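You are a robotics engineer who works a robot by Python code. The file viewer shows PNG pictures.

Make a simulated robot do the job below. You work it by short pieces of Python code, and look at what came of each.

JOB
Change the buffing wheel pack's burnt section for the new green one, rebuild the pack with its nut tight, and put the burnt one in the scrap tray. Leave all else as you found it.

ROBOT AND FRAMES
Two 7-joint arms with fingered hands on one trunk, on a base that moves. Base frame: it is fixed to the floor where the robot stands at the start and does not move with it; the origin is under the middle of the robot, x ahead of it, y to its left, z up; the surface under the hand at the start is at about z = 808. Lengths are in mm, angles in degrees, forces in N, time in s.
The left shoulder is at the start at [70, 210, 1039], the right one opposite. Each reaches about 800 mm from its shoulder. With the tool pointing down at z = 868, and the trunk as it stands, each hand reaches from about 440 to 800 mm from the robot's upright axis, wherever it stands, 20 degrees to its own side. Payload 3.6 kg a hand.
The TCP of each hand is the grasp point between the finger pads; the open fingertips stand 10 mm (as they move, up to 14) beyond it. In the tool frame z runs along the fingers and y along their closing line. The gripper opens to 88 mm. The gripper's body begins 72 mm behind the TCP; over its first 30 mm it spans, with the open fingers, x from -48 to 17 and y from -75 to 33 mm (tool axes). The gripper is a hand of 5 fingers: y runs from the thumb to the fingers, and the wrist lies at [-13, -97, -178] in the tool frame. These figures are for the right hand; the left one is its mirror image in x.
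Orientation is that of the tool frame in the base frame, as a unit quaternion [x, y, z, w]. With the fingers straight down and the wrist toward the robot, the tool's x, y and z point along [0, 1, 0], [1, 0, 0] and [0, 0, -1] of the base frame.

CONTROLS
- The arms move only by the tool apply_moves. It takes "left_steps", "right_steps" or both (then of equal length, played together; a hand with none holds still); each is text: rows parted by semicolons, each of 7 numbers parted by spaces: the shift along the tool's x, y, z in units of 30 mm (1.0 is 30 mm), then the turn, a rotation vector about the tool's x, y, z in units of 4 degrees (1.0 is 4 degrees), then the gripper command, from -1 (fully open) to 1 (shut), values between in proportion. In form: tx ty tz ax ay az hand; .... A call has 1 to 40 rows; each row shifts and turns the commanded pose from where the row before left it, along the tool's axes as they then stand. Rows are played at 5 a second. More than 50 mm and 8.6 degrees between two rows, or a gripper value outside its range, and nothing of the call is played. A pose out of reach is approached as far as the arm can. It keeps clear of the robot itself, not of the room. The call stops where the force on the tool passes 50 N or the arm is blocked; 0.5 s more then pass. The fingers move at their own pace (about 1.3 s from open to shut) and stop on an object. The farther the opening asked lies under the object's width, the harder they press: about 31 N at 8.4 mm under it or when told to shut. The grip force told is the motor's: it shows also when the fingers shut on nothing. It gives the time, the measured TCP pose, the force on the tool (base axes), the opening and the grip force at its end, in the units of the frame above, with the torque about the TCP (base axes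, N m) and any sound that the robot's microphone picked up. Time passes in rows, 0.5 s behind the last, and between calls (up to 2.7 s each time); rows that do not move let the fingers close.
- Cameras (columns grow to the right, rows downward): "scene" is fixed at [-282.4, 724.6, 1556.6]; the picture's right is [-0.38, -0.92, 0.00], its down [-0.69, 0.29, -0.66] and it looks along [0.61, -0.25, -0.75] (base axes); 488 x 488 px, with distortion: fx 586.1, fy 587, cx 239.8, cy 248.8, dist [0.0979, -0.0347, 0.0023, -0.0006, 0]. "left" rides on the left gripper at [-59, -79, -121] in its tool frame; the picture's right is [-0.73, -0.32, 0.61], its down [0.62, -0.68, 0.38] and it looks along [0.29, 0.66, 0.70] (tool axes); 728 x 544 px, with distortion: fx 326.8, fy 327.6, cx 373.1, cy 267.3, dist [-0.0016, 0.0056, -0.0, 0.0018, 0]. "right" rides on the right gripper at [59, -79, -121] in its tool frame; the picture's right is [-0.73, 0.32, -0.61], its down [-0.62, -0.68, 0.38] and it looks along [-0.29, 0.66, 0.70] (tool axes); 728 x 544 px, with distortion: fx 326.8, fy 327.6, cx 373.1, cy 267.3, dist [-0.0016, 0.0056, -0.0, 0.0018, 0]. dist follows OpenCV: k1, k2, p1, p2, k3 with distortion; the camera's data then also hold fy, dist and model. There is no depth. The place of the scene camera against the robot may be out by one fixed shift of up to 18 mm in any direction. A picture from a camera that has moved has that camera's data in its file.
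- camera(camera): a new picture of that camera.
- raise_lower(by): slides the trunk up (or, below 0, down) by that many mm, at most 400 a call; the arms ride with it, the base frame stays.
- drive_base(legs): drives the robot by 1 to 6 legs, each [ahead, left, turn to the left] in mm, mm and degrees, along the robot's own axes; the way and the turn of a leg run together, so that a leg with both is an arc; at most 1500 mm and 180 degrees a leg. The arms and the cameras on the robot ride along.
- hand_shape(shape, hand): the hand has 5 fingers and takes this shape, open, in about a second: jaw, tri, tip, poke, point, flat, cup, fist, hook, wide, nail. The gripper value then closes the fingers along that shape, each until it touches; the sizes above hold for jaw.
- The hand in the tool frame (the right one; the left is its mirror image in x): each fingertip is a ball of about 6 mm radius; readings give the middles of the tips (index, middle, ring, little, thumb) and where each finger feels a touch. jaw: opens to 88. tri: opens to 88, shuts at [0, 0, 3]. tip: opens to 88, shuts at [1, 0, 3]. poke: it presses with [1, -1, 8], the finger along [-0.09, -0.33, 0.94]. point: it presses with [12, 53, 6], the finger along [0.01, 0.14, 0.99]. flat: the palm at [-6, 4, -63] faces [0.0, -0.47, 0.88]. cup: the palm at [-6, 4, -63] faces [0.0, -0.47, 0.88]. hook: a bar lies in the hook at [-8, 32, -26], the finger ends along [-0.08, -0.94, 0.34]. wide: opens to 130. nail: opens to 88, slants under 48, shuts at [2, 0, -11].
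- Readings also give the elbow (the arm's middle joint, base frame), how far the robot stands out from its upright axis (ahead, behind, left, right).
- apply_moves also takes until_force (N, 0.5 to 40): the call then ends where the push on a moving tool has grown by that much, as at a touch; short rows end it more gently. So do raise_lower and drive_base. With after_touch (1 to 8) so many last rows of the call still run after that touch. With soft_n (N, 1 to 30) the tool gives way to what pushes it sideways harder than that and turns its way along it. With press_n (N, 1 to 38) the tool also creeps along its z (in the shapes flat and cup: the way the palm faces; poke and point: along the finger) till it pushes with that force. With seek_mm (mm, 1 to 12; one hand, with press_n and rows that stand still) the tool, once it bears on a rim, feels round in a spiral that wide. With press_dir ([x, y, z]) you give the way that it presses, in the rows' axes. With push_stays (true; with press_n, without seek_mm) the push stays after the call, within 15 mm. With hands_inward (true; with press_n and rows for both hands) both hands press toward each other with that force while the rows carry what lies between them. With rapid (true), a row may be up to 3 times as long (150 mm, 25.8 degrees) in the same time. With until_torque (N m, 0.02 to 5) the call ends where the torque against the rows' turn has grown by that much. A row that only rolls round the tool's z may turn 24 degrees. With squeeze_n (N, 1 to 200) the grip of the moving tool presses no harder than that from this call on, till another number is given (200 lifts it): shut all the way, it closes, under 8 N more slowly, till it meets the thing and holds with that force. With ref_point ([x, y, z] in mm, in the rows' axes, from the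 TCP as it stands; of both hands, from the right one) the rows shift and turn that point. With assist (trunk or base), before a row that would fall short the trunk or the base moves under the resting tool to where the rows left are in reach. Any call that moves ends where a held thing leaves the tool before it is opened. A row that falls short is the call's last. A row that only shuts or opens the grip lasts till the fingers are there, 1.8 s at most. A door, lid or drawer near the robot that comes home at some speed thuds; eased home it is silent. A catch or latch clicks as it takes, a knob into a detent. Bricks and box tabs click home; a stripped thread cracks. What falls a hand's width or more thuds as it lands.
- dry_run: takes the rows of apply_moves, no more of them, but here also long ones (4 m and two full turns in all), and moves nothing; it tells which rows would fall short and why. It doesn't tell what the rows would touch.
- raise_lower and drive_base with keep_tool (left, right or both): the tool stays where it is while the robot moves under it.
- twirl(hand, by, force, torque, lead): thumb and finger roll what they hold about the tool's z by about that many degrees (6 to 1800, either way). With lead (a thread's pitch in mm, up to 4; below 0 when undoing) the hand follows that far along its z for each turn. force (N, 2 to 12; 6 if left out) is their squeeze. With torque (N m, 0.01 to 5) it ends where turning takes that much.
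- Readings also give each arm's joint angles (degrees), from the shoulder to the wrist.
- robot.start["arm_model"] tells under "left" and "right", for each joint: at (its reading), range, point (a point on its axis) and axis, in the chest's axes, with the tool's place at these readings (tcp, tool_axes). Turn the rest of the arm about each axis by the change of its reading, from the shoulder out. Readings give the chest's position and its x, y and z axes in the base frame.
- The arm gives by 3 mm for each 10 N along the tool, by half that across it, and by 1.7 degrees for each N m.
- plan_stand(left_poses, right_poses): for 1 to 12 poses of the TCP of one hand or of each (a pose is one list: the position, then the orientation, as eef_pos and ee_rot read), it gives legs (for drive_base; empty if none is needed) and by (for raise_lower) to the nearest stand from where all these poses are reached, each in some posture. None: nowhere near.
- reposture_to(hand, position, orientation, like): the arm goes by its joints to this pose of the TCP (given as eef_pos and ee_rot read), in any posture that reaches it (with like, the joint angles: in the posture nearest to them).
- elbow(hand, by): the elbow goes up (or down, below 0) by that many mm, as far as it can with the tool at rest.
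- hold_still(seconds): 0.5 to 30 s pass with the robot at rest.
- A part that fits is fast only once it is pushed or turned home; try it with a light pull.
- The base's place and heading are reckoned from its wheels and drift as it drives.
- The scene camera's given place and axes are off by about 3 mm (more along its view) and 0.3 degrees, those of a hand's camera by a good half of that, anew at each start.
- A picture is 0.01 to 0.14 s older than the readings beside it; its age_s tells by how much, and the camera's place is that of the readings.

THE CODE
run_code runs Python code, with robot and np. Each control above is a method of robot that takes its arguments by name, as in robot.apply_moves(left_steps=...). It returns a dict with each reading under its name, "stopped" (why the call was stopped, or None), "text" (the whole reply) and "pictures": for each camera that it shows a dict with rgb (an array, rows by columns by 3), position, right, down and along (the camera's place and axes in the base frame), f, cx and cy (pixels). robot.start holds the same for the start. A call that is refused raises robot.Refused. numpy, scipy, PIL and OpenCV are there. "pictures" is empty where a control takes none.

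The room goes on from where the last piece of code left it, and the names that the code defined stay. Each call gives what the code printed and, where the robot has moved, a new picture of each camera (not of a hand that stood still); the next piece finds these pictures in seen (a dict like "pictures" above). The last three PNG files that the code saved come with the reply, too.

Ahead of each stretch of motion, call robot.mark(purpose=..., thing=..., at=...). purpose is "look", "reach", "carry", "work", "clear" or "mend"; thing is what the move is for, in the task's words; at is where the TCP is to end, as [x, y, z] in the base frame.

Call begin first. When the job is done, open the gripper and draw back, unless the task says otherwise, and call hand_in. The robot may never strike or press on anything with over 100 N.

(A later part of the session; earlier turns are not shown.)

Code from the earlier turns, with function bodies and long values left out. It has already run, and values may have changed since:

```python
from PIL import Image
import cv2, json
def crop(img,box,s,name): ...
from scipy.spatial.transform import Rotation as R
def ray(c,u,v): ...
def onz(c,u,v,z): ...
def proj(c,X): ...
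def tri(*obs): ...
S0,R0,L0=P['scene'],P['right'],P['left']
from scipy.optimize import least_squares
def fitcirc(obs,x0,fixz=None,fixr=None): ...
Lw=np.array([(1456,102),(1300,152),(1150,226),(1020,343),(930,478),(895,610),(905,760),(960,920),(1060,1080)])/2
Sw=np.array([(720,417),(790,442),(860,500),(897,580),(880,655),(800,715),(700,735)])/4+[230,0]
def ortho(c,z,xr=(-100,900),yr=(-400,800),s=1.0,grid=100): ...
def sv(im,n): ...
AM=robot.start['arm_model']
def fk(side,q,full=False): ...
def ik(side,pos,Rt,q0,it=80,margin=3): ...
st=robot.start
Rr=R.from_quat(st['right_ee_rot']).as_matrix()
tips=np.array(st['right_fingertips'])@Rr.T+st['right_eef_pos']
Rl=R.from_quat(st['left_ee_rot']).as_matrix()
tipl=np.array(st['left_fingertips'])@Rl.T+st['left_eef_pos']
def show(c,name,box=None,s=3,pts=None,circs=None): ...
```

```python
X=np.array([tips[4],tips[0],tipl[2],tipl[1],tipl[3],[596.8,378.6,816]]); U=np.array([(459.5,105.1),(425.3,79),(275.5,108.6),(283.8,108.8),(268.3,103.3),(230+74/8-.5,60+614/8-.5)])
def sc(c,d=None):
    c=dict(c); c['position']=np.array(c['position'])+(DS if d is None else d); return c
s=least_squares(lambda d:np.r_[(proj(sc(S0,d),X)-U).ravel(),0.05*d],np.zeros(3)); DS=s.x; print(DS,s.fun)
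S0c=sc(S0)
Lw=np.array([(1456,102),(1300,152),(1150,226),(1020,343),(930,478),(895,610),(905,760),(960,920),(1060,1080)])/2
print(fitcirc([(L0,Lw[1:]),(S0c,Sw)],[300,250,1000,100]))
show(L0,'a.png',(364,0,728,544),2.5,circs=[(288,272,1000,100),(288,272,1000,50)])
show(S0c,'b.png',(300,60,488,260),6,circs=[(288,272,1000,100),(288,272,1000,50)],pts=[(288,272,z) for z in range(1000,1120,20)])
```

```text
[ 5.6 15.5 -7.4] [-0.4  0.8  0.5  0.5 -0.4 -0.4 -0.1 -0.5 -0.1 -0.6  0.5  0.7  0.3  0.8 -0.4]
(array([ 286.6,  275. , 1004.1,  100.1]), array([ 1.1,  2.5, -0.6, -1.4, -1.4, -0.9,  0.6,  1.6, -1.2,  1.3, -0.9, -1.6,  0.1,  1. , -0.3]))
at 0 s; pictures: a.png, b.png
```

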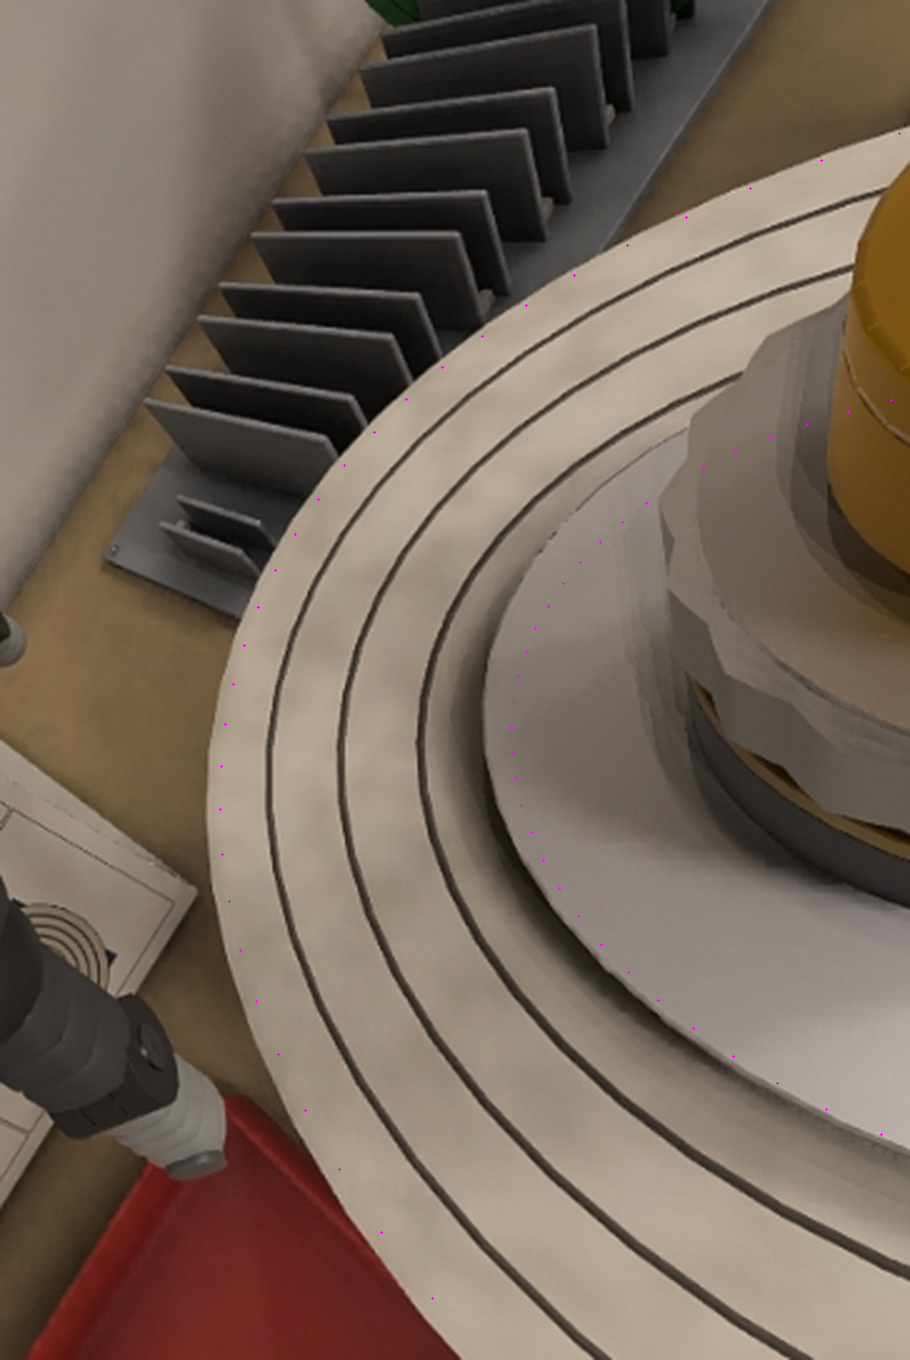

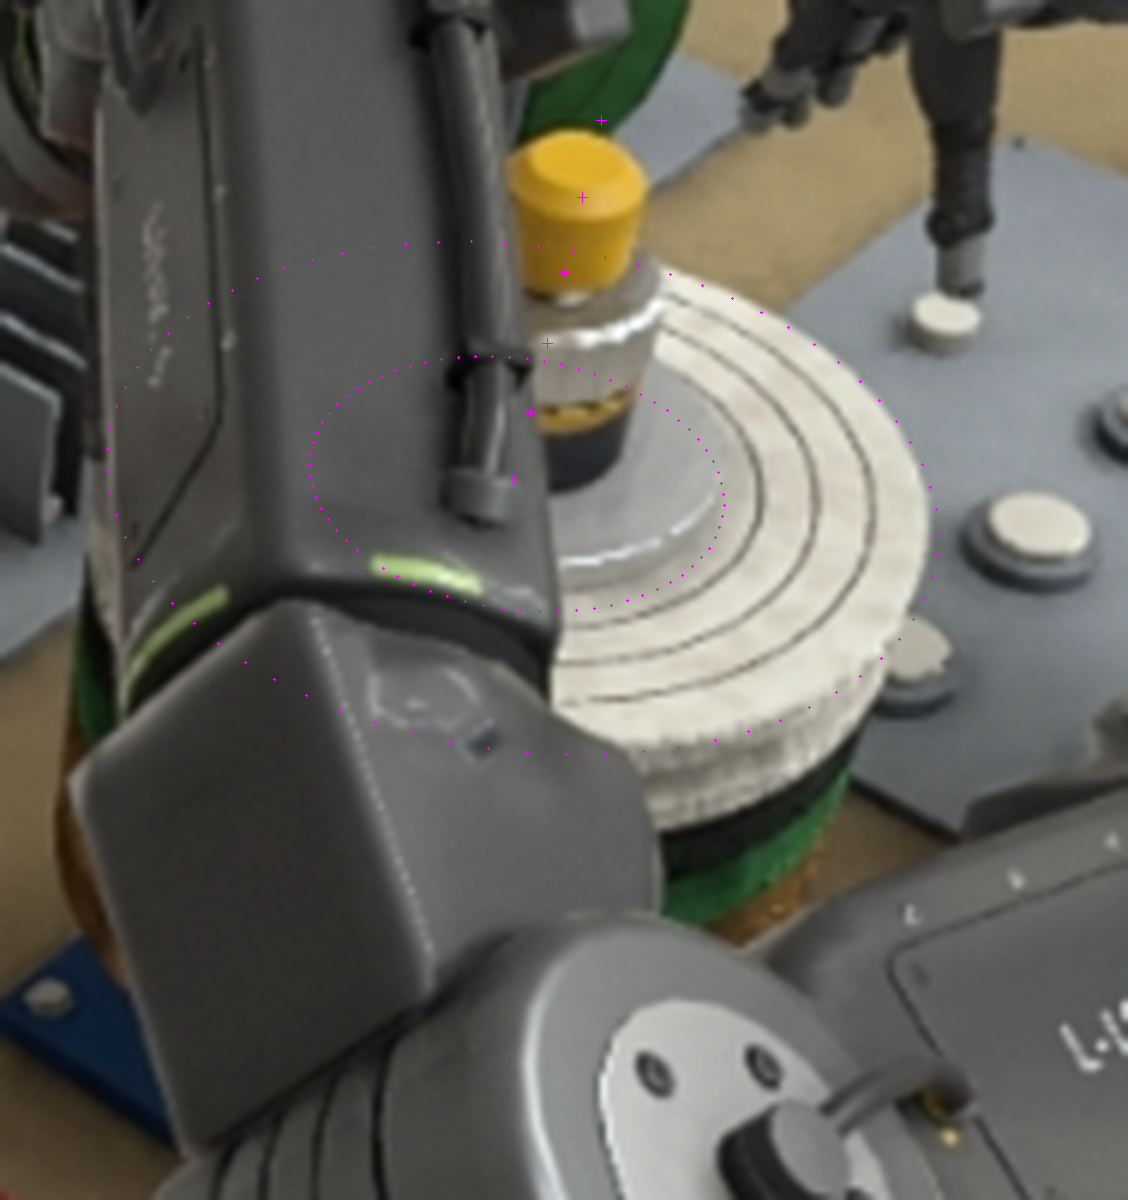

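```python
C=np.array([286.6,275.0])
def oncyl(c,u,v,r,C=C):
    o,d=ray(c,u,v); a=d[:2]@d[:2]; b=2*(o[:2]-C)@d[:2]; cc=(o[:2]-C)@(o[:2]-C)-r*r
    t=(-b-np.sqrt(max(b*b-4*a*cc,0)))/(2*a); return o+t*d
show(S0c,'a.png',(395,160,455,230),16)
for y in (735,780,822,866,918): print(oncyl(S0c,300+700/6-.5,60+y/6-.5,100))
show(R0,'b.png',(300,0,560,240),5)
show(R0,'c.png',(0,0,320,220),4.5)
```

```text
[ 187.3  286.7 1004.6]
[186.9 283.  989.7]
[186.7 279.3 975.3]
[186.6 275.1 959.5]
[186.7 269.9 940. ]
at 0 s; pictures: a.png, b.png, c.png
```

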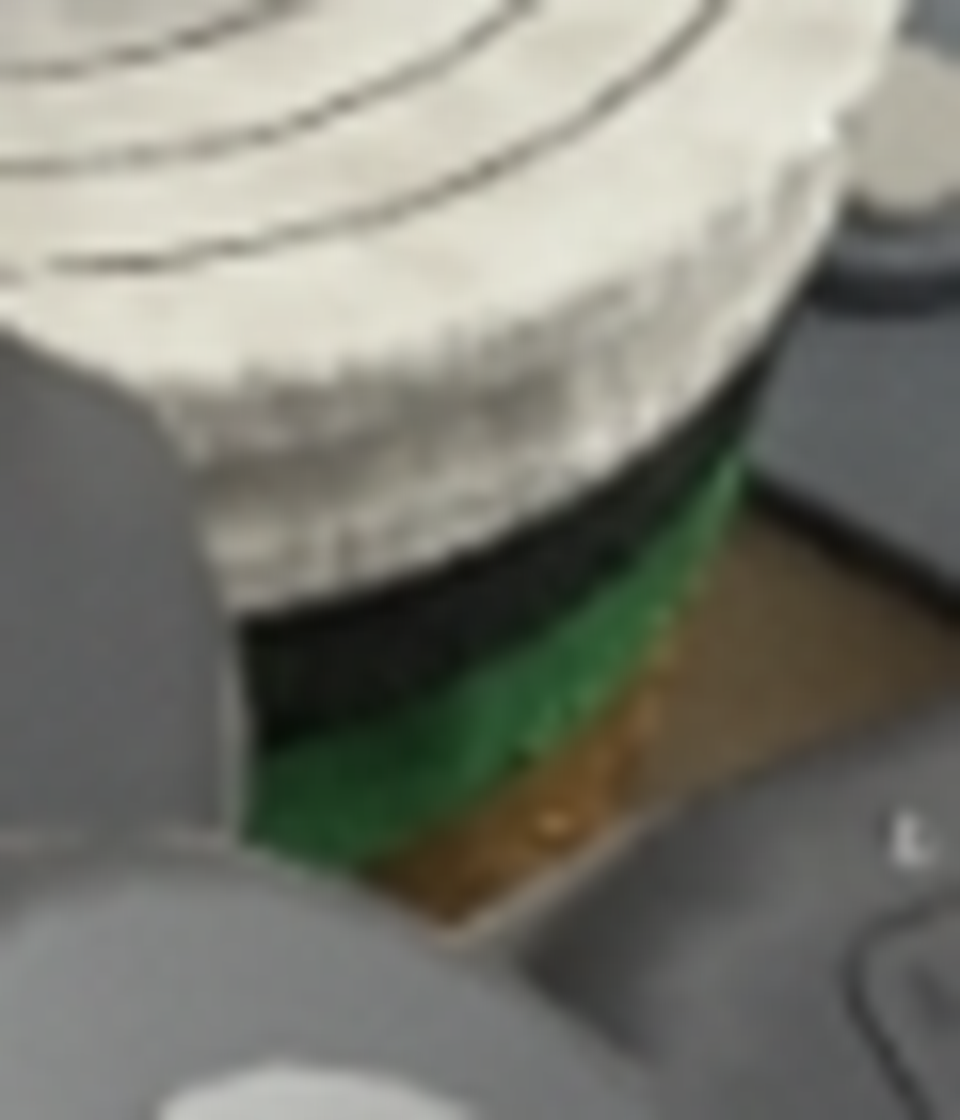

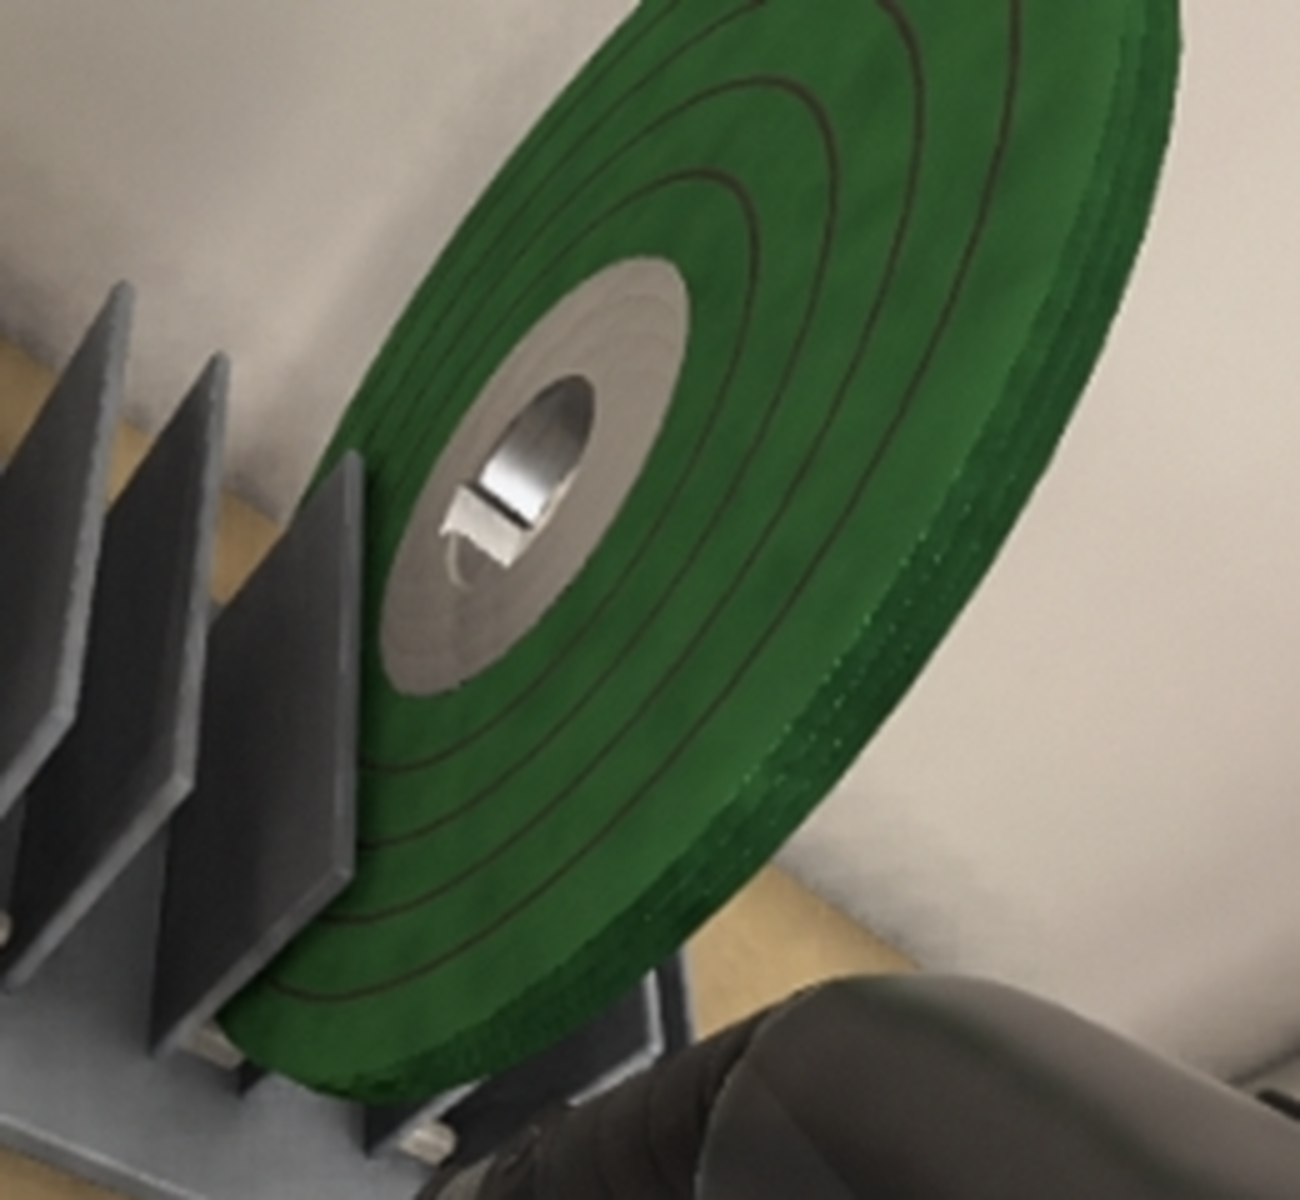

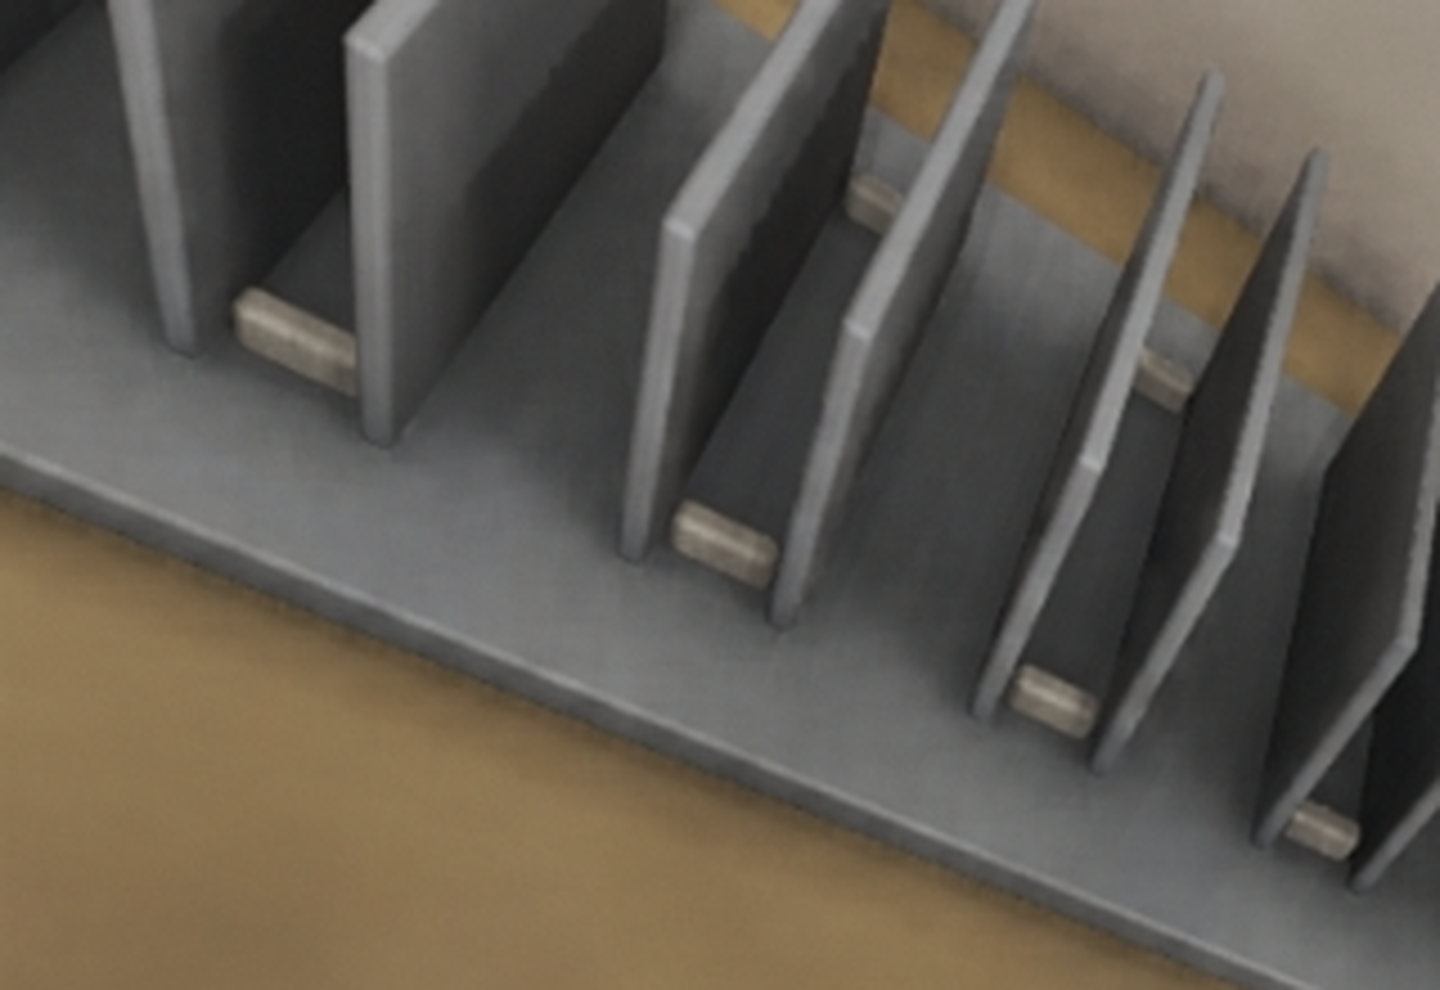

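```python
TH=np.radians(23.0)
def axes():
    return np.array([np.cos(TH),np.sin(TH),0]),np.array([-np.sin(TH),np.cos(TH),0]),np.array([0,0,1.])
eu,ev,ez=axes()
def B(u,v,z): return u*eu+v*ev+z*ez
def UV(X): X=np.array(X,float); return np.stack([X@eu,X@ev,X@ez],-1)
def Rz(a): return R.from_euler('z',a,degrees=True).as_matrix()
def Rdown(yaw=0,lean=0,pitch=0):
    # lean>0: tool z tips toward tool +x ; pitch>0: tool z tips toward tool +y
    M=np.c_[ev,eu,-ez]
    return Rz(yaw)@M@R.from_euler('y',lean,degrees=True).as_matrix()@R.from_euler('x',-pitch,degrees=True).as_matrix()
print('pack',UV([*C,0]))
for n,(u,v,z) in dict(t1=(254,230,838),t2=(137,322,838),t3=(264,444,838),leg=(315,478,0),leg2=(480,330,0),legb=(90,480,0),base1=(380,405,300),base2=(488,356,300),sheetTop=(184,44,1080),sheetR=(251,208,808),sheetL=(54,354,808),edge=(300,470,808),edge2=(425,322,808)).items(): print(n,UV(onz(S0c,u,v,z)),onz(S0c,u,v,z))
for n,(u,v,z) in dict(p1=(119,350,830),p2=(275,372,830),p3=(461.5,513.5,830),pl=(47,248,814),pin1=(66,75,820),pin2=(161,121,820),pin3=(234,156,820),pin2b=(195,45,820),pin3b=(258,84,820)).items(): print(n,UV(onz(R0,u,v,z)))
rng=np.random.default_rng(0)
def best(side,pos,Rt,stand,n=6):
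    u0,v0,dz,hd=stand; Rb=Rz(np.degrees(TH)+hd); ch=B(u0,v0,1037+dz)
    p=Rb.T@(pos-ch); Rl=Rb.T@Rt; rg=np.array(AM[side]['range']); out=[]
    sg=1 if side=='left' else -1
    for i in range(n):
        q0=np.array([rng.uniform(0,100),rng.uniform(10,100),sg*rng.uniform(-80,80),rng.uniform(60,120),sg*rng.uniform(0,120),sg*rng.uniform(-60,0),sg*rng.uniform(-60,60)])
        for mg in (20,10,3):
            q,e=ik(side,p,Rl,q0,it=40,margin=mg)
            if e<1: out.append((min((q-rg[:,0]).min(),(rg[:,1]-q).min()),q)); break
    return max(out,key=lambda t:t[0]) if out else (-1,None)
poses=[('R nut0','right',B(371,141,1046),Rdown(0)),('R nut+90','right',B(371,141,1046),Rdown(90)),('R nut-45','right',B(371,141,1046),Rdown(-45)),('R cap up','right',B(371,141,1130),Rdown(30)),
('R ped','right',B(430,-90,845),Rdown(0)),('RV pack','right',B(371,51,980),Rdown(0,25)),('LV pack','left',B(371,231,980),Rdown(0,-25)),('RV up','right',B(371,51,1110),Rdown(0,25)),('LV up','left',B(371,231,1110),Rdown(0,-25)),
('RV rack','right',B(640,-90,880),Rdown(0,25)),('LV rack','left',B(640,90,880),Rdown(0,-25)),('RV tray','right',B(360,334,820),Rdown(0,25)),('LV tray','left',B(360,514,820),Rdown(0,-25)),('R green','right',B(647,-214,1000),Rdown(90))]
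for stand in [(-60,140,150,0),(-60,140,260,0),(-100,140,200,0),(0,140,260,0)]:
    print(stand,[(n,int(best(s,p,r,stand,3)[0])) for n,s,p,r in poses])
```

```text
pack [371.3 141.2   0. ]
t1 [486.4 294.9 838. ] [332.5 461.5 838. ]
t2 [481.5 546.7 838. ] [229.6 691.4 838. ]
t3 [226.9 550.2 838. ] [ -6.1 595.1 838. ]
leg [299.7 240.6   0. ] [181.8 338.6   0. ]
leg2 [ 227.2 -469.6    0. ] [ 392.6 -343.5    0. ]
legb [712.5 649.1   0. ] [402.2 875.9   0. ]
base1 [246.7 116.5 300. ] [181.6 203.6 300. ]
base2 [ 139.3 -171.8  300. ] [ 195.3 -103.7  300. ]
sheetTop [ 675.7  256.8 1080. ] [ 521.6  500.4 1080. ]
sheetR [546.6 238.6 808. ] [410.  433.2 808. ]
sheetL [542.5 653.6 808. ] [244.  813.6 808. ]
edge [180.7 532.5 808. ] [-41.7 560.8 808. ]
edge2 [191.  231.6 808. ] [ 85.3 287.8 808. ]
p1 [429.6 -88.3 830. ]
p2 [ 430.1 -164.2  830. ]
p3 [ 353.3 -317.1  830. ]
pl [475.9 -44.4 814. ]
pin1 [580.9 -13.4 820. ]
pin2 [580.8 -62.4 820. ]
pin3 [ 580.9 -110.5  820. ]
pin2b [671.5 -59.9 820. ]
pin3b [ 671.6 -111.4  820. ]
(-60, 140, 150, 0) [('R nut0', 20), ('R nut+90', 33), ('R nut-45', 10), ('R cap up', 20), ('R ped', 20), ('RV pack', 6), ('LV pack', 6), ('RV up', 8), ('LV up', 8), ('RV rack', 22), ('LV rack', 21), ('RV tray', 11), ('LV tray', 40), ('R green', -1)]
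(-60, 140, 260, 0) [('R nut0', 10), ('R nut+90', 22), ('R nut-45', 11), ('R cap up', 10), ('R ped', -1), ('RV pack', 10), ('LV pack', 10), ('RV up', 6), ('LV up', 6), ('RV rack', -1), ('LV rack', -1), ('RV tray', 20), ('LV tray', 28), ('R green', -1)]
(-100, 140, 200, 0) [('R nut0', 20), ('R nut+90', -1), ('R nut-45', -1), ('R cap up', -1), ('R ped', 23), ('RV pack', 18), ('LV pack', 11), ('RV up', 10), ('LV up', 10), ('RV rack', -1), ('LV rack', -1), ('RV tray', 20), ('LV tray', 55), ('R green', -1)]
(0, 140, 260, 0) [('R nut0', 11), ('R nut+90', 4), ('R nut-45', 10), ('R cap up', 3), ('R ped', 25), ('RV pack', 4), ('LV pack', 4), ('RV up', -1), ('LV up', -1), ('RV rack', 10), ('LV rack', 27), ('RV tray', 20), ('LV tray', 50), ('R green', -1)]
at 0 s; pictures: none, as the robot has not moved
```

```python
import time
def ikm(side,p,Rl,q0,it=60):
    rg=np.array(AM[side]['range']); lo,hi=rg[:,0],rg[:,1]
    q,e=ik(side,p,Rl,q0,it=it,margin=0)
    if e>1: return None
    for k in range(25):
        T,A,pts,axs=fk(side,q,True); J=np.vstack([np.cross(axs,T-pts).T,200*axs.T]); n=np.linalg.svd(J)[2][-1]
        cost=lambda q:np.sum(np.exp(-(q-lo)/8)+np.exp(-(hi-q)/8))
        g=(cost(q+n)-cost(q-n)); s=-np.sign(g)*(8 if k<12 else 3)
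        q2,e=ik(side,p,Rl,q+s*n,it=5,margin=0)
        if e<1 and cost(q2)<cost(q): q=q2
        elif k>=12: break
    return q
def best(side,pos,Rt,stand):
    u0,v0,dz,hd=stand; Rb=Rz(np.degrees(TH)+hd); ch=B(u0,v0,1037+dz)
    p=Rb.T@(pos-ch); Rl=Rb.T@Rt; rg=np.array(AM[side]['range']); out=[]
    sg=1 if side=='left' else -1
    for q0 in ([60,90,-30,110,100,-60,30],[100,20,100,110,100,-60,70],[40,40,0,100,60,-40,30]):
        q0=np.array(q0,float)*(np.array([1,1,sg,1,sg,sg,sg]))
        q=ikm(side,p,Rl,q0)
        if q is not None:
            m=np.minimum(q-rg[:,0],rg[:,1]-q); out.append((m.min(),q,int(m.argmin())+1))
    return max(out,key=lambda t:t[0]) if out else (-1,None,0)
t=time.time()
for stand in [(-60,140,100,0),(-60,140,200,0),(-110,140,100,0),(-110,140,200,0)]:
    print(stand)
    for lean in (25,40):
        for z in (980,1110):
            m,q,j=best('right',B(371,51,z),Rdown(0,lean),stand); print('  V',lean,z,round(m),j,q)
    for yaw in (-60,-30,0,45,90,120,150):
        m,q,j=best('right',B(371,141,1046),Rdown(yaw),stand); print('  nut',yaw,round(m),j,q)
print(time.time()-t)
```

```text
(-60, 140, 100, 0)
  V 25 980 6 4 [ 110.4   56.  -112.6  138.1 -127.1   54.5  -74.7]
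  V 25 1110 12 4 [ 134.7   54.1 -111.2  131.8  -94.6   56.1  -88. ]
  V 40 980 6 4 [  86.3   66.3  -92.9  138.3 -131.4   45.3  -78. ]
  V 40 1110 9 4 [ 122.2   64.1 -102.8  134.7  -99.6   48.   -85.1]
  nut -60 7 6 [ 150.1  -12.8 -133.4  100.1  -50.9   73.8  -46.5]
  nut -30 16 6 [ 148.1   -0.9 -127.   112.7  -72.9   65.1  -57.3]
  nut 0 22 6 [ 141.2   13.6 -121.6  121.3  -92.2   59.1  -75.6]
  nut 45 22 4 [ 124.    32.6 -109.6  121.5  -93.5   48.3 -130.4]
  nut 90 31 6 [ 114.2   33.9 -103.8  107.1  124.8  -50.4  -26.4]
  nut 120 19 6 [ 121.6   23.5 -117.4   93.7  -24.8   61.5  106. ]
  nut 150 1 6 [ 126.1    9.4 -129.4   80.8   -9.7   79.9   70.6]
(-60, 140, 200, 0)
  V 25 980 10 4 [  75.2   56.8  -96.8  134.2 -148.    57.4  -78.2]
  V 25 1110 6 4 [ 117.9   55.6 -113.8  137.8 -119.5   53.9  -76.6]
  V 40 980 12 4 [  24.8   55.1  -45.   132.3 -142.8   51.5 -100.9]
  V 40 1110 5 4 [  97.9   66.2  -98.5  138.7 -124.6   45.2  -77.9]
  nut -60 9 6 [ 132.8  -12.9 -132.7  102.4  -66.8   72.5  -30.3]
  nut -30 17 6 [ 133.3   -5.  -130.3  115.1  -89.2   64.3  -41. ]
  nut 0 20 4 [ 127.     9.4 -126.6  123.9 -112.3   60.3  -59.6]
  nut 45 20 4 [ 107.5   32.5 -111.3  124.  -117.    48.5 -120.1]
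  nut 90 35 4 [ 100.8   34.3 -105.5  109.5  109.9  -43.4  -24. ]
  nut 120 26 6 [ 105.9   25.5 -113.6   96.   -40.2   55.   108.7]
  nut 150 10 6 [ 112.5   11.5 -126.2   83.2  -22.    70.9   72.2]
(-110, 140, 100, 0)
  V 25 980 17 4 [ 107.1   52.8 -109.9  127.3 -122.7   50.8  -82.4]
  V 25 1110 22 4 [ 130.5   50.2 -111.6  121.5  -93.8   53.3  -94.7]
  V 40 980 17 4 [  89.    61.3  -94.9  127.5 -125.5   41.   -84.2]
  V 40 1110 20 4 [ 118.    59.3 -102.1  124.2  -97.4   45.5  -92.1]
  nut -60 5 6 [ 143.3  -12.9 -136.5   89.6  -54.2   76.3  -51.9]
  nut -30 15 6 [ 142.4   -0.9 -129.5  103.2  -75.2   66.   -64. ]
  nut 0 23 6 [ 136.2   13.6 -122.9  111.7  -92.8   58.3  -83.7]
  nut 45 33 4 [ 121.    30.4 -110.4  110.7   91.2  -46.8   39.1]
  nut 90 27 6 [ 111.8   29.7 -104.    94.4  129.2  -54.3  -35.6]
  nut 120 13 6 [ 120.2   17.2 -121.9   79.   -18.8   67.7   97.5]
  nut 150 -1 0 None
(-110, 140, 200, 0)
  V 25 980 20 4 [  79.9   52.9  -98.9  123.7 -142.    51.3  -82.4]
  V 25 1110 17 4 [ 113.8   52.4 -111.4  127.  -116.1   50.7  -84.4]
  V 40 980 22 4 [  41.8   55.   -59.2  122.  -137.8   45.1  -99.6]
  V 40 1110 16 4 [  97.1   61.3  -97.9  127.7 -119.3   41.6  -85.1]
  nut -60 7 6 [ 127.8  -12.2 -135.2   92.   -68.8   74.5  -38. ]
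  nut -30 16 6 [ 128.    -2.7 -131.4  105.5  -90.9   65.5  -49.7]
  nut 0 21 3 [ 122.1   11.7 -125.9  114.1 -111.8   59.3  -70. ]
  nut 45 31 4 [ 105.1   31.  -110.   113.1 -110.3   45.6 -131.6]
  nut 90 34 6 [  99.7   30.3 -105.4   96.7  118.1  -46.5  -35.4]
  nut 120 21 6 [ 106.4   19.4 -117.9   81.5  -31.4   60.2   98.4]
  nut 150 2 6 [ 109.9    5.1 -130.5   66.2  -16.9   79.3   64.8]
5.900706052780151
at 0 s; pictures: none, as the robot has not moved
```

```python
show(S0c,'a.png',(240,280,488,488),4.5)
show(S0c,'b.png',(0,280,248,488),4.5)
show(R0,'c.png',(480,400,620,544),6)
for z in (0,100,200,400): print(z,UV(onz(S0c,318,476,z)),UV(onz(S0c,478,328,z)),UV(onz(S0c,88,480,z)),UV(onz(R0,562,478,z)))
```

```text
0 [297.4 231.2   0. ] [ 235.2 -471.9    0. ] [716.2 652.6   0. ] [  287.2 -2126.8     0. ]
100 [280.4 267.2 100. ] [ 222.2 -390.5  100. ] [672.2 661.4 100. ] [  297.3 -1927.4   100. ]
200 [263.4 303.3 200. ] [ 209.3 -309.1  200. ] [628.2 670.2 200. ] [  307.4 -1728.    200. ]
400 [229.4 375.3 400. ] [ 183.3 -146.3  400. ] [540.2 687.9 400. ] [  327.7 -1329.3   400. ]
at 0 s; pictures: a.png, b.png, c.png
```

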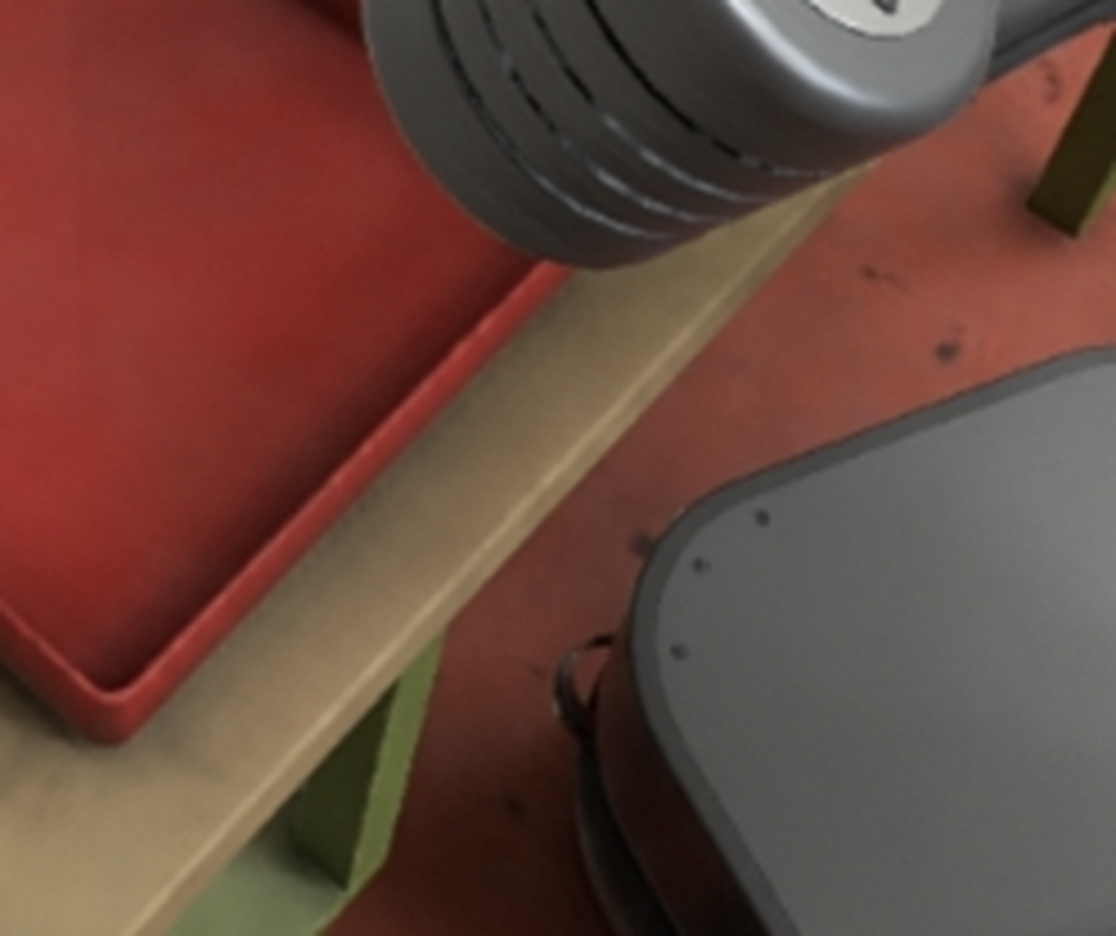

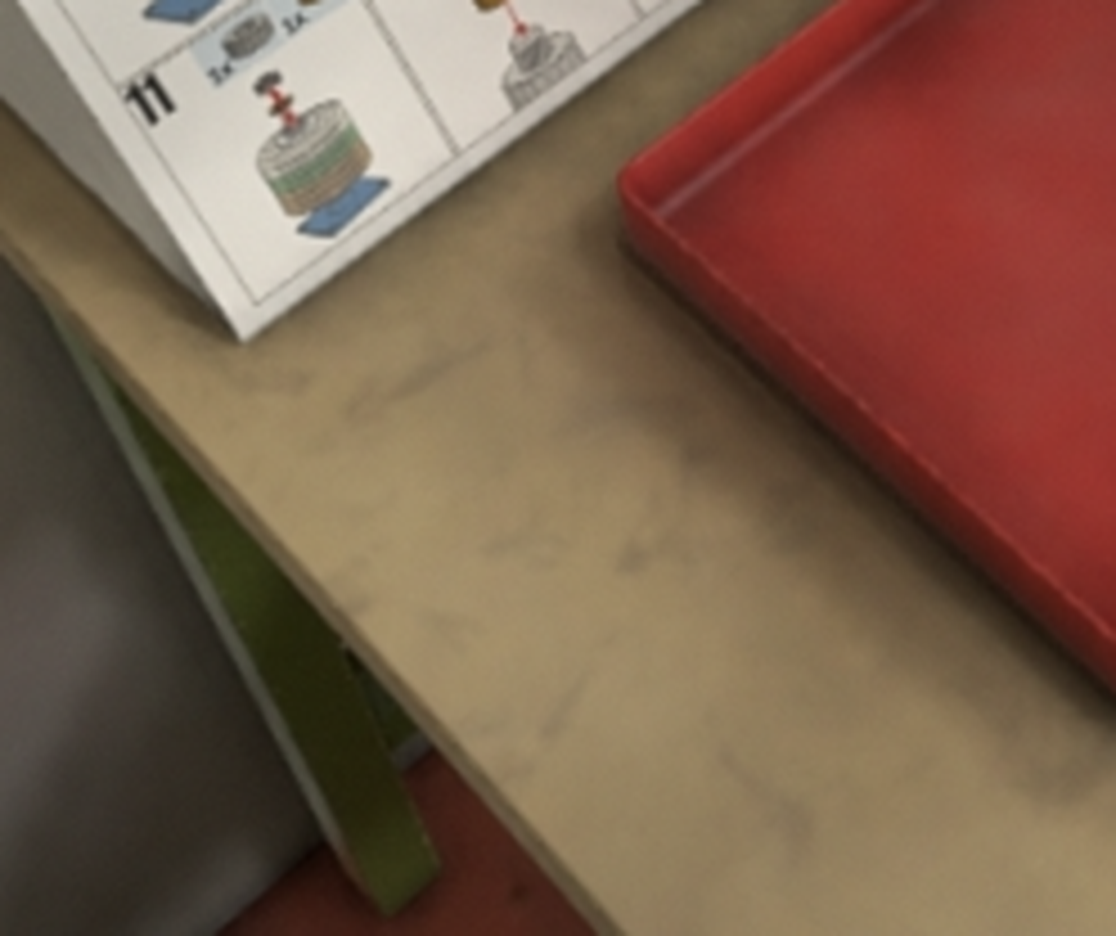

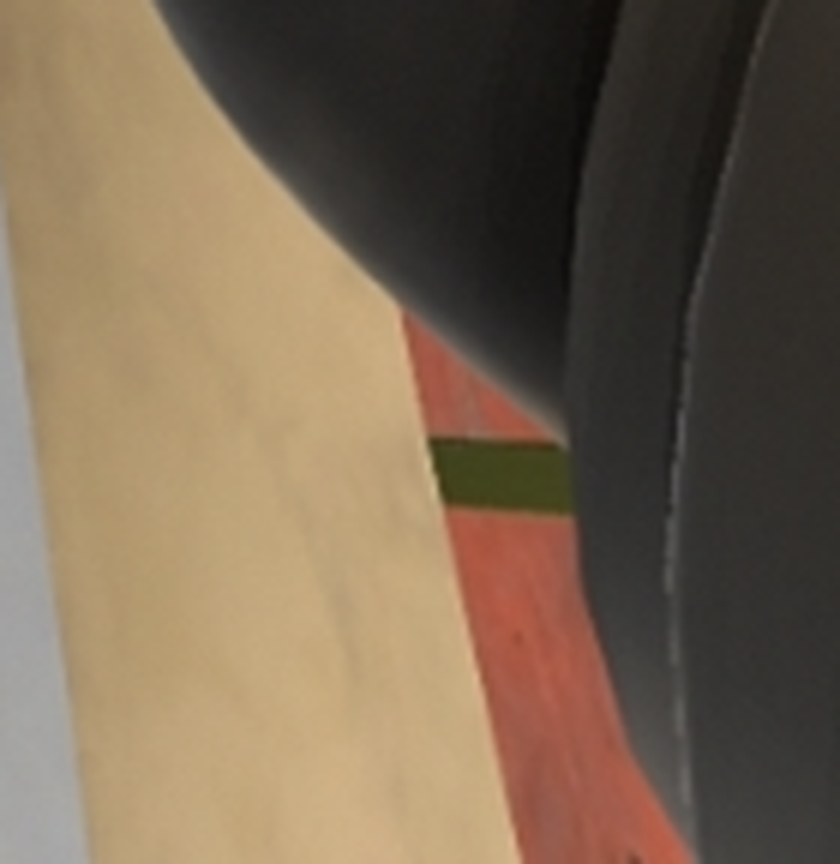

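```python
robot.mark(purpose="reach",thing="yellow cap on the buffing wheel pack",at=[310,280,1130])
r=robot.raise_lower(by=232); print(r['text'])
```

```text
time_s: 3.6
left_eef_pos: [343.5, 380.3, 1254.5]
left_ee_rot: [0.707, 0.707, -0.001, 0.0]
left_wrist_force: [-0.8, 0.2, 0.3]
left_torque: [-0.02, 0.01, -0.03]
left_grip_width: 87.6
left_grip_force: 0.0
left_shape: jaw
left_fingertips: [[-5.2, 48.9, 1.7], [9.2, 49.3, 2.7], [23.0, 50.8, -0.4], [36.5, 47.5, -15.8], [0.6, -50.6, 0.8]]
left_joint angles: [54.8, 118.4, -29.0, 131.3, 105.9, -66.3, 26.4]
left_elbow: [-25.1, 488.0, 1368.9]
right_eef_pos: [473.9, 11.1, 1132.1]
right_ee_rot: [0.707, 0.707, -0.001, -0.001]
right_wrist_force: [0.8, 0.0, -0.8]
right_torque: [0.01, 0.0, -0.04]
right_grip_width: 87.7
right_grip_force: 0.1
right_shape: jaw
right_fingertips: [[4.3, 48.8, 2.3], [-8.9, 49.8, 3.1], [-23.7, 49.8, 0.4], [-35.9, 47.6, -16.3], [0.0, -50.6, 0.9]]
right_joint angles: [118.0, 17.9, -110.8, 115.0, -108.4, 72.8, -78.5]
right_elbow: [338.9, -279.2, 1402.3]
trunk travel left (down, up): [-807.0, 133.0]
robot x, y, heading: [0.8, -1.0, 0.2]
stands out: [538.0, 267.0, 564.0, 340.0]
chest position: [2.6, 1.7, 1270.1]
chest axes: [[1.0, 0.0, -0.0019], [0.0, 1.0, -0.0014], [0.0019, 0.0014, 1.0]]
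at 4 s; pictures: scene, right, left
```

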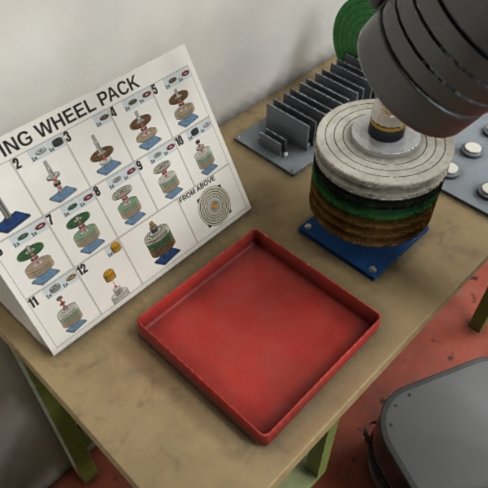

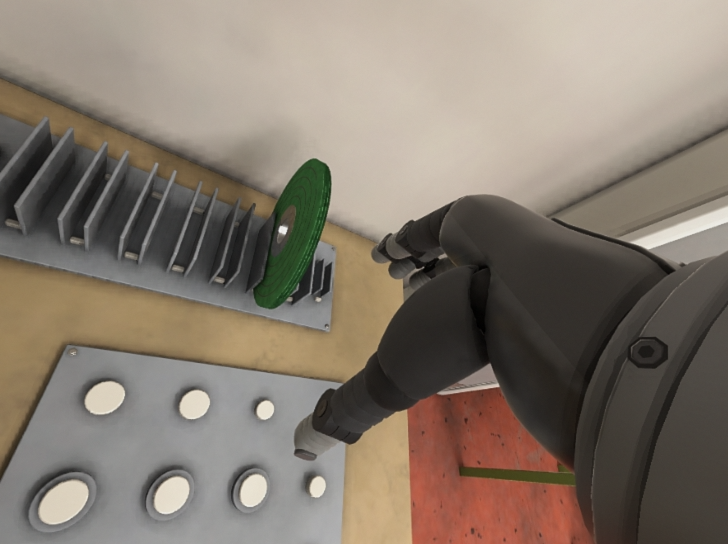

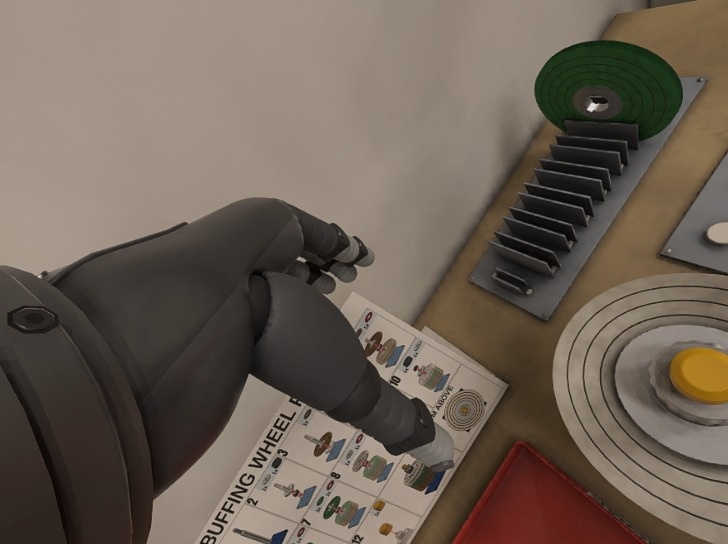

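```python
S1,R1,L1=sc(seen['scene']),seen['right'],seen['left']
show(S1,'a.png',(290,80,470,290),6)
show(L1,'b.png',(460,20,728,330),4.5)
show(R1,'c.png',(0,100,380,544),3)
```

```text
at 4 s; pictures: a.png, b.png, c.png
```

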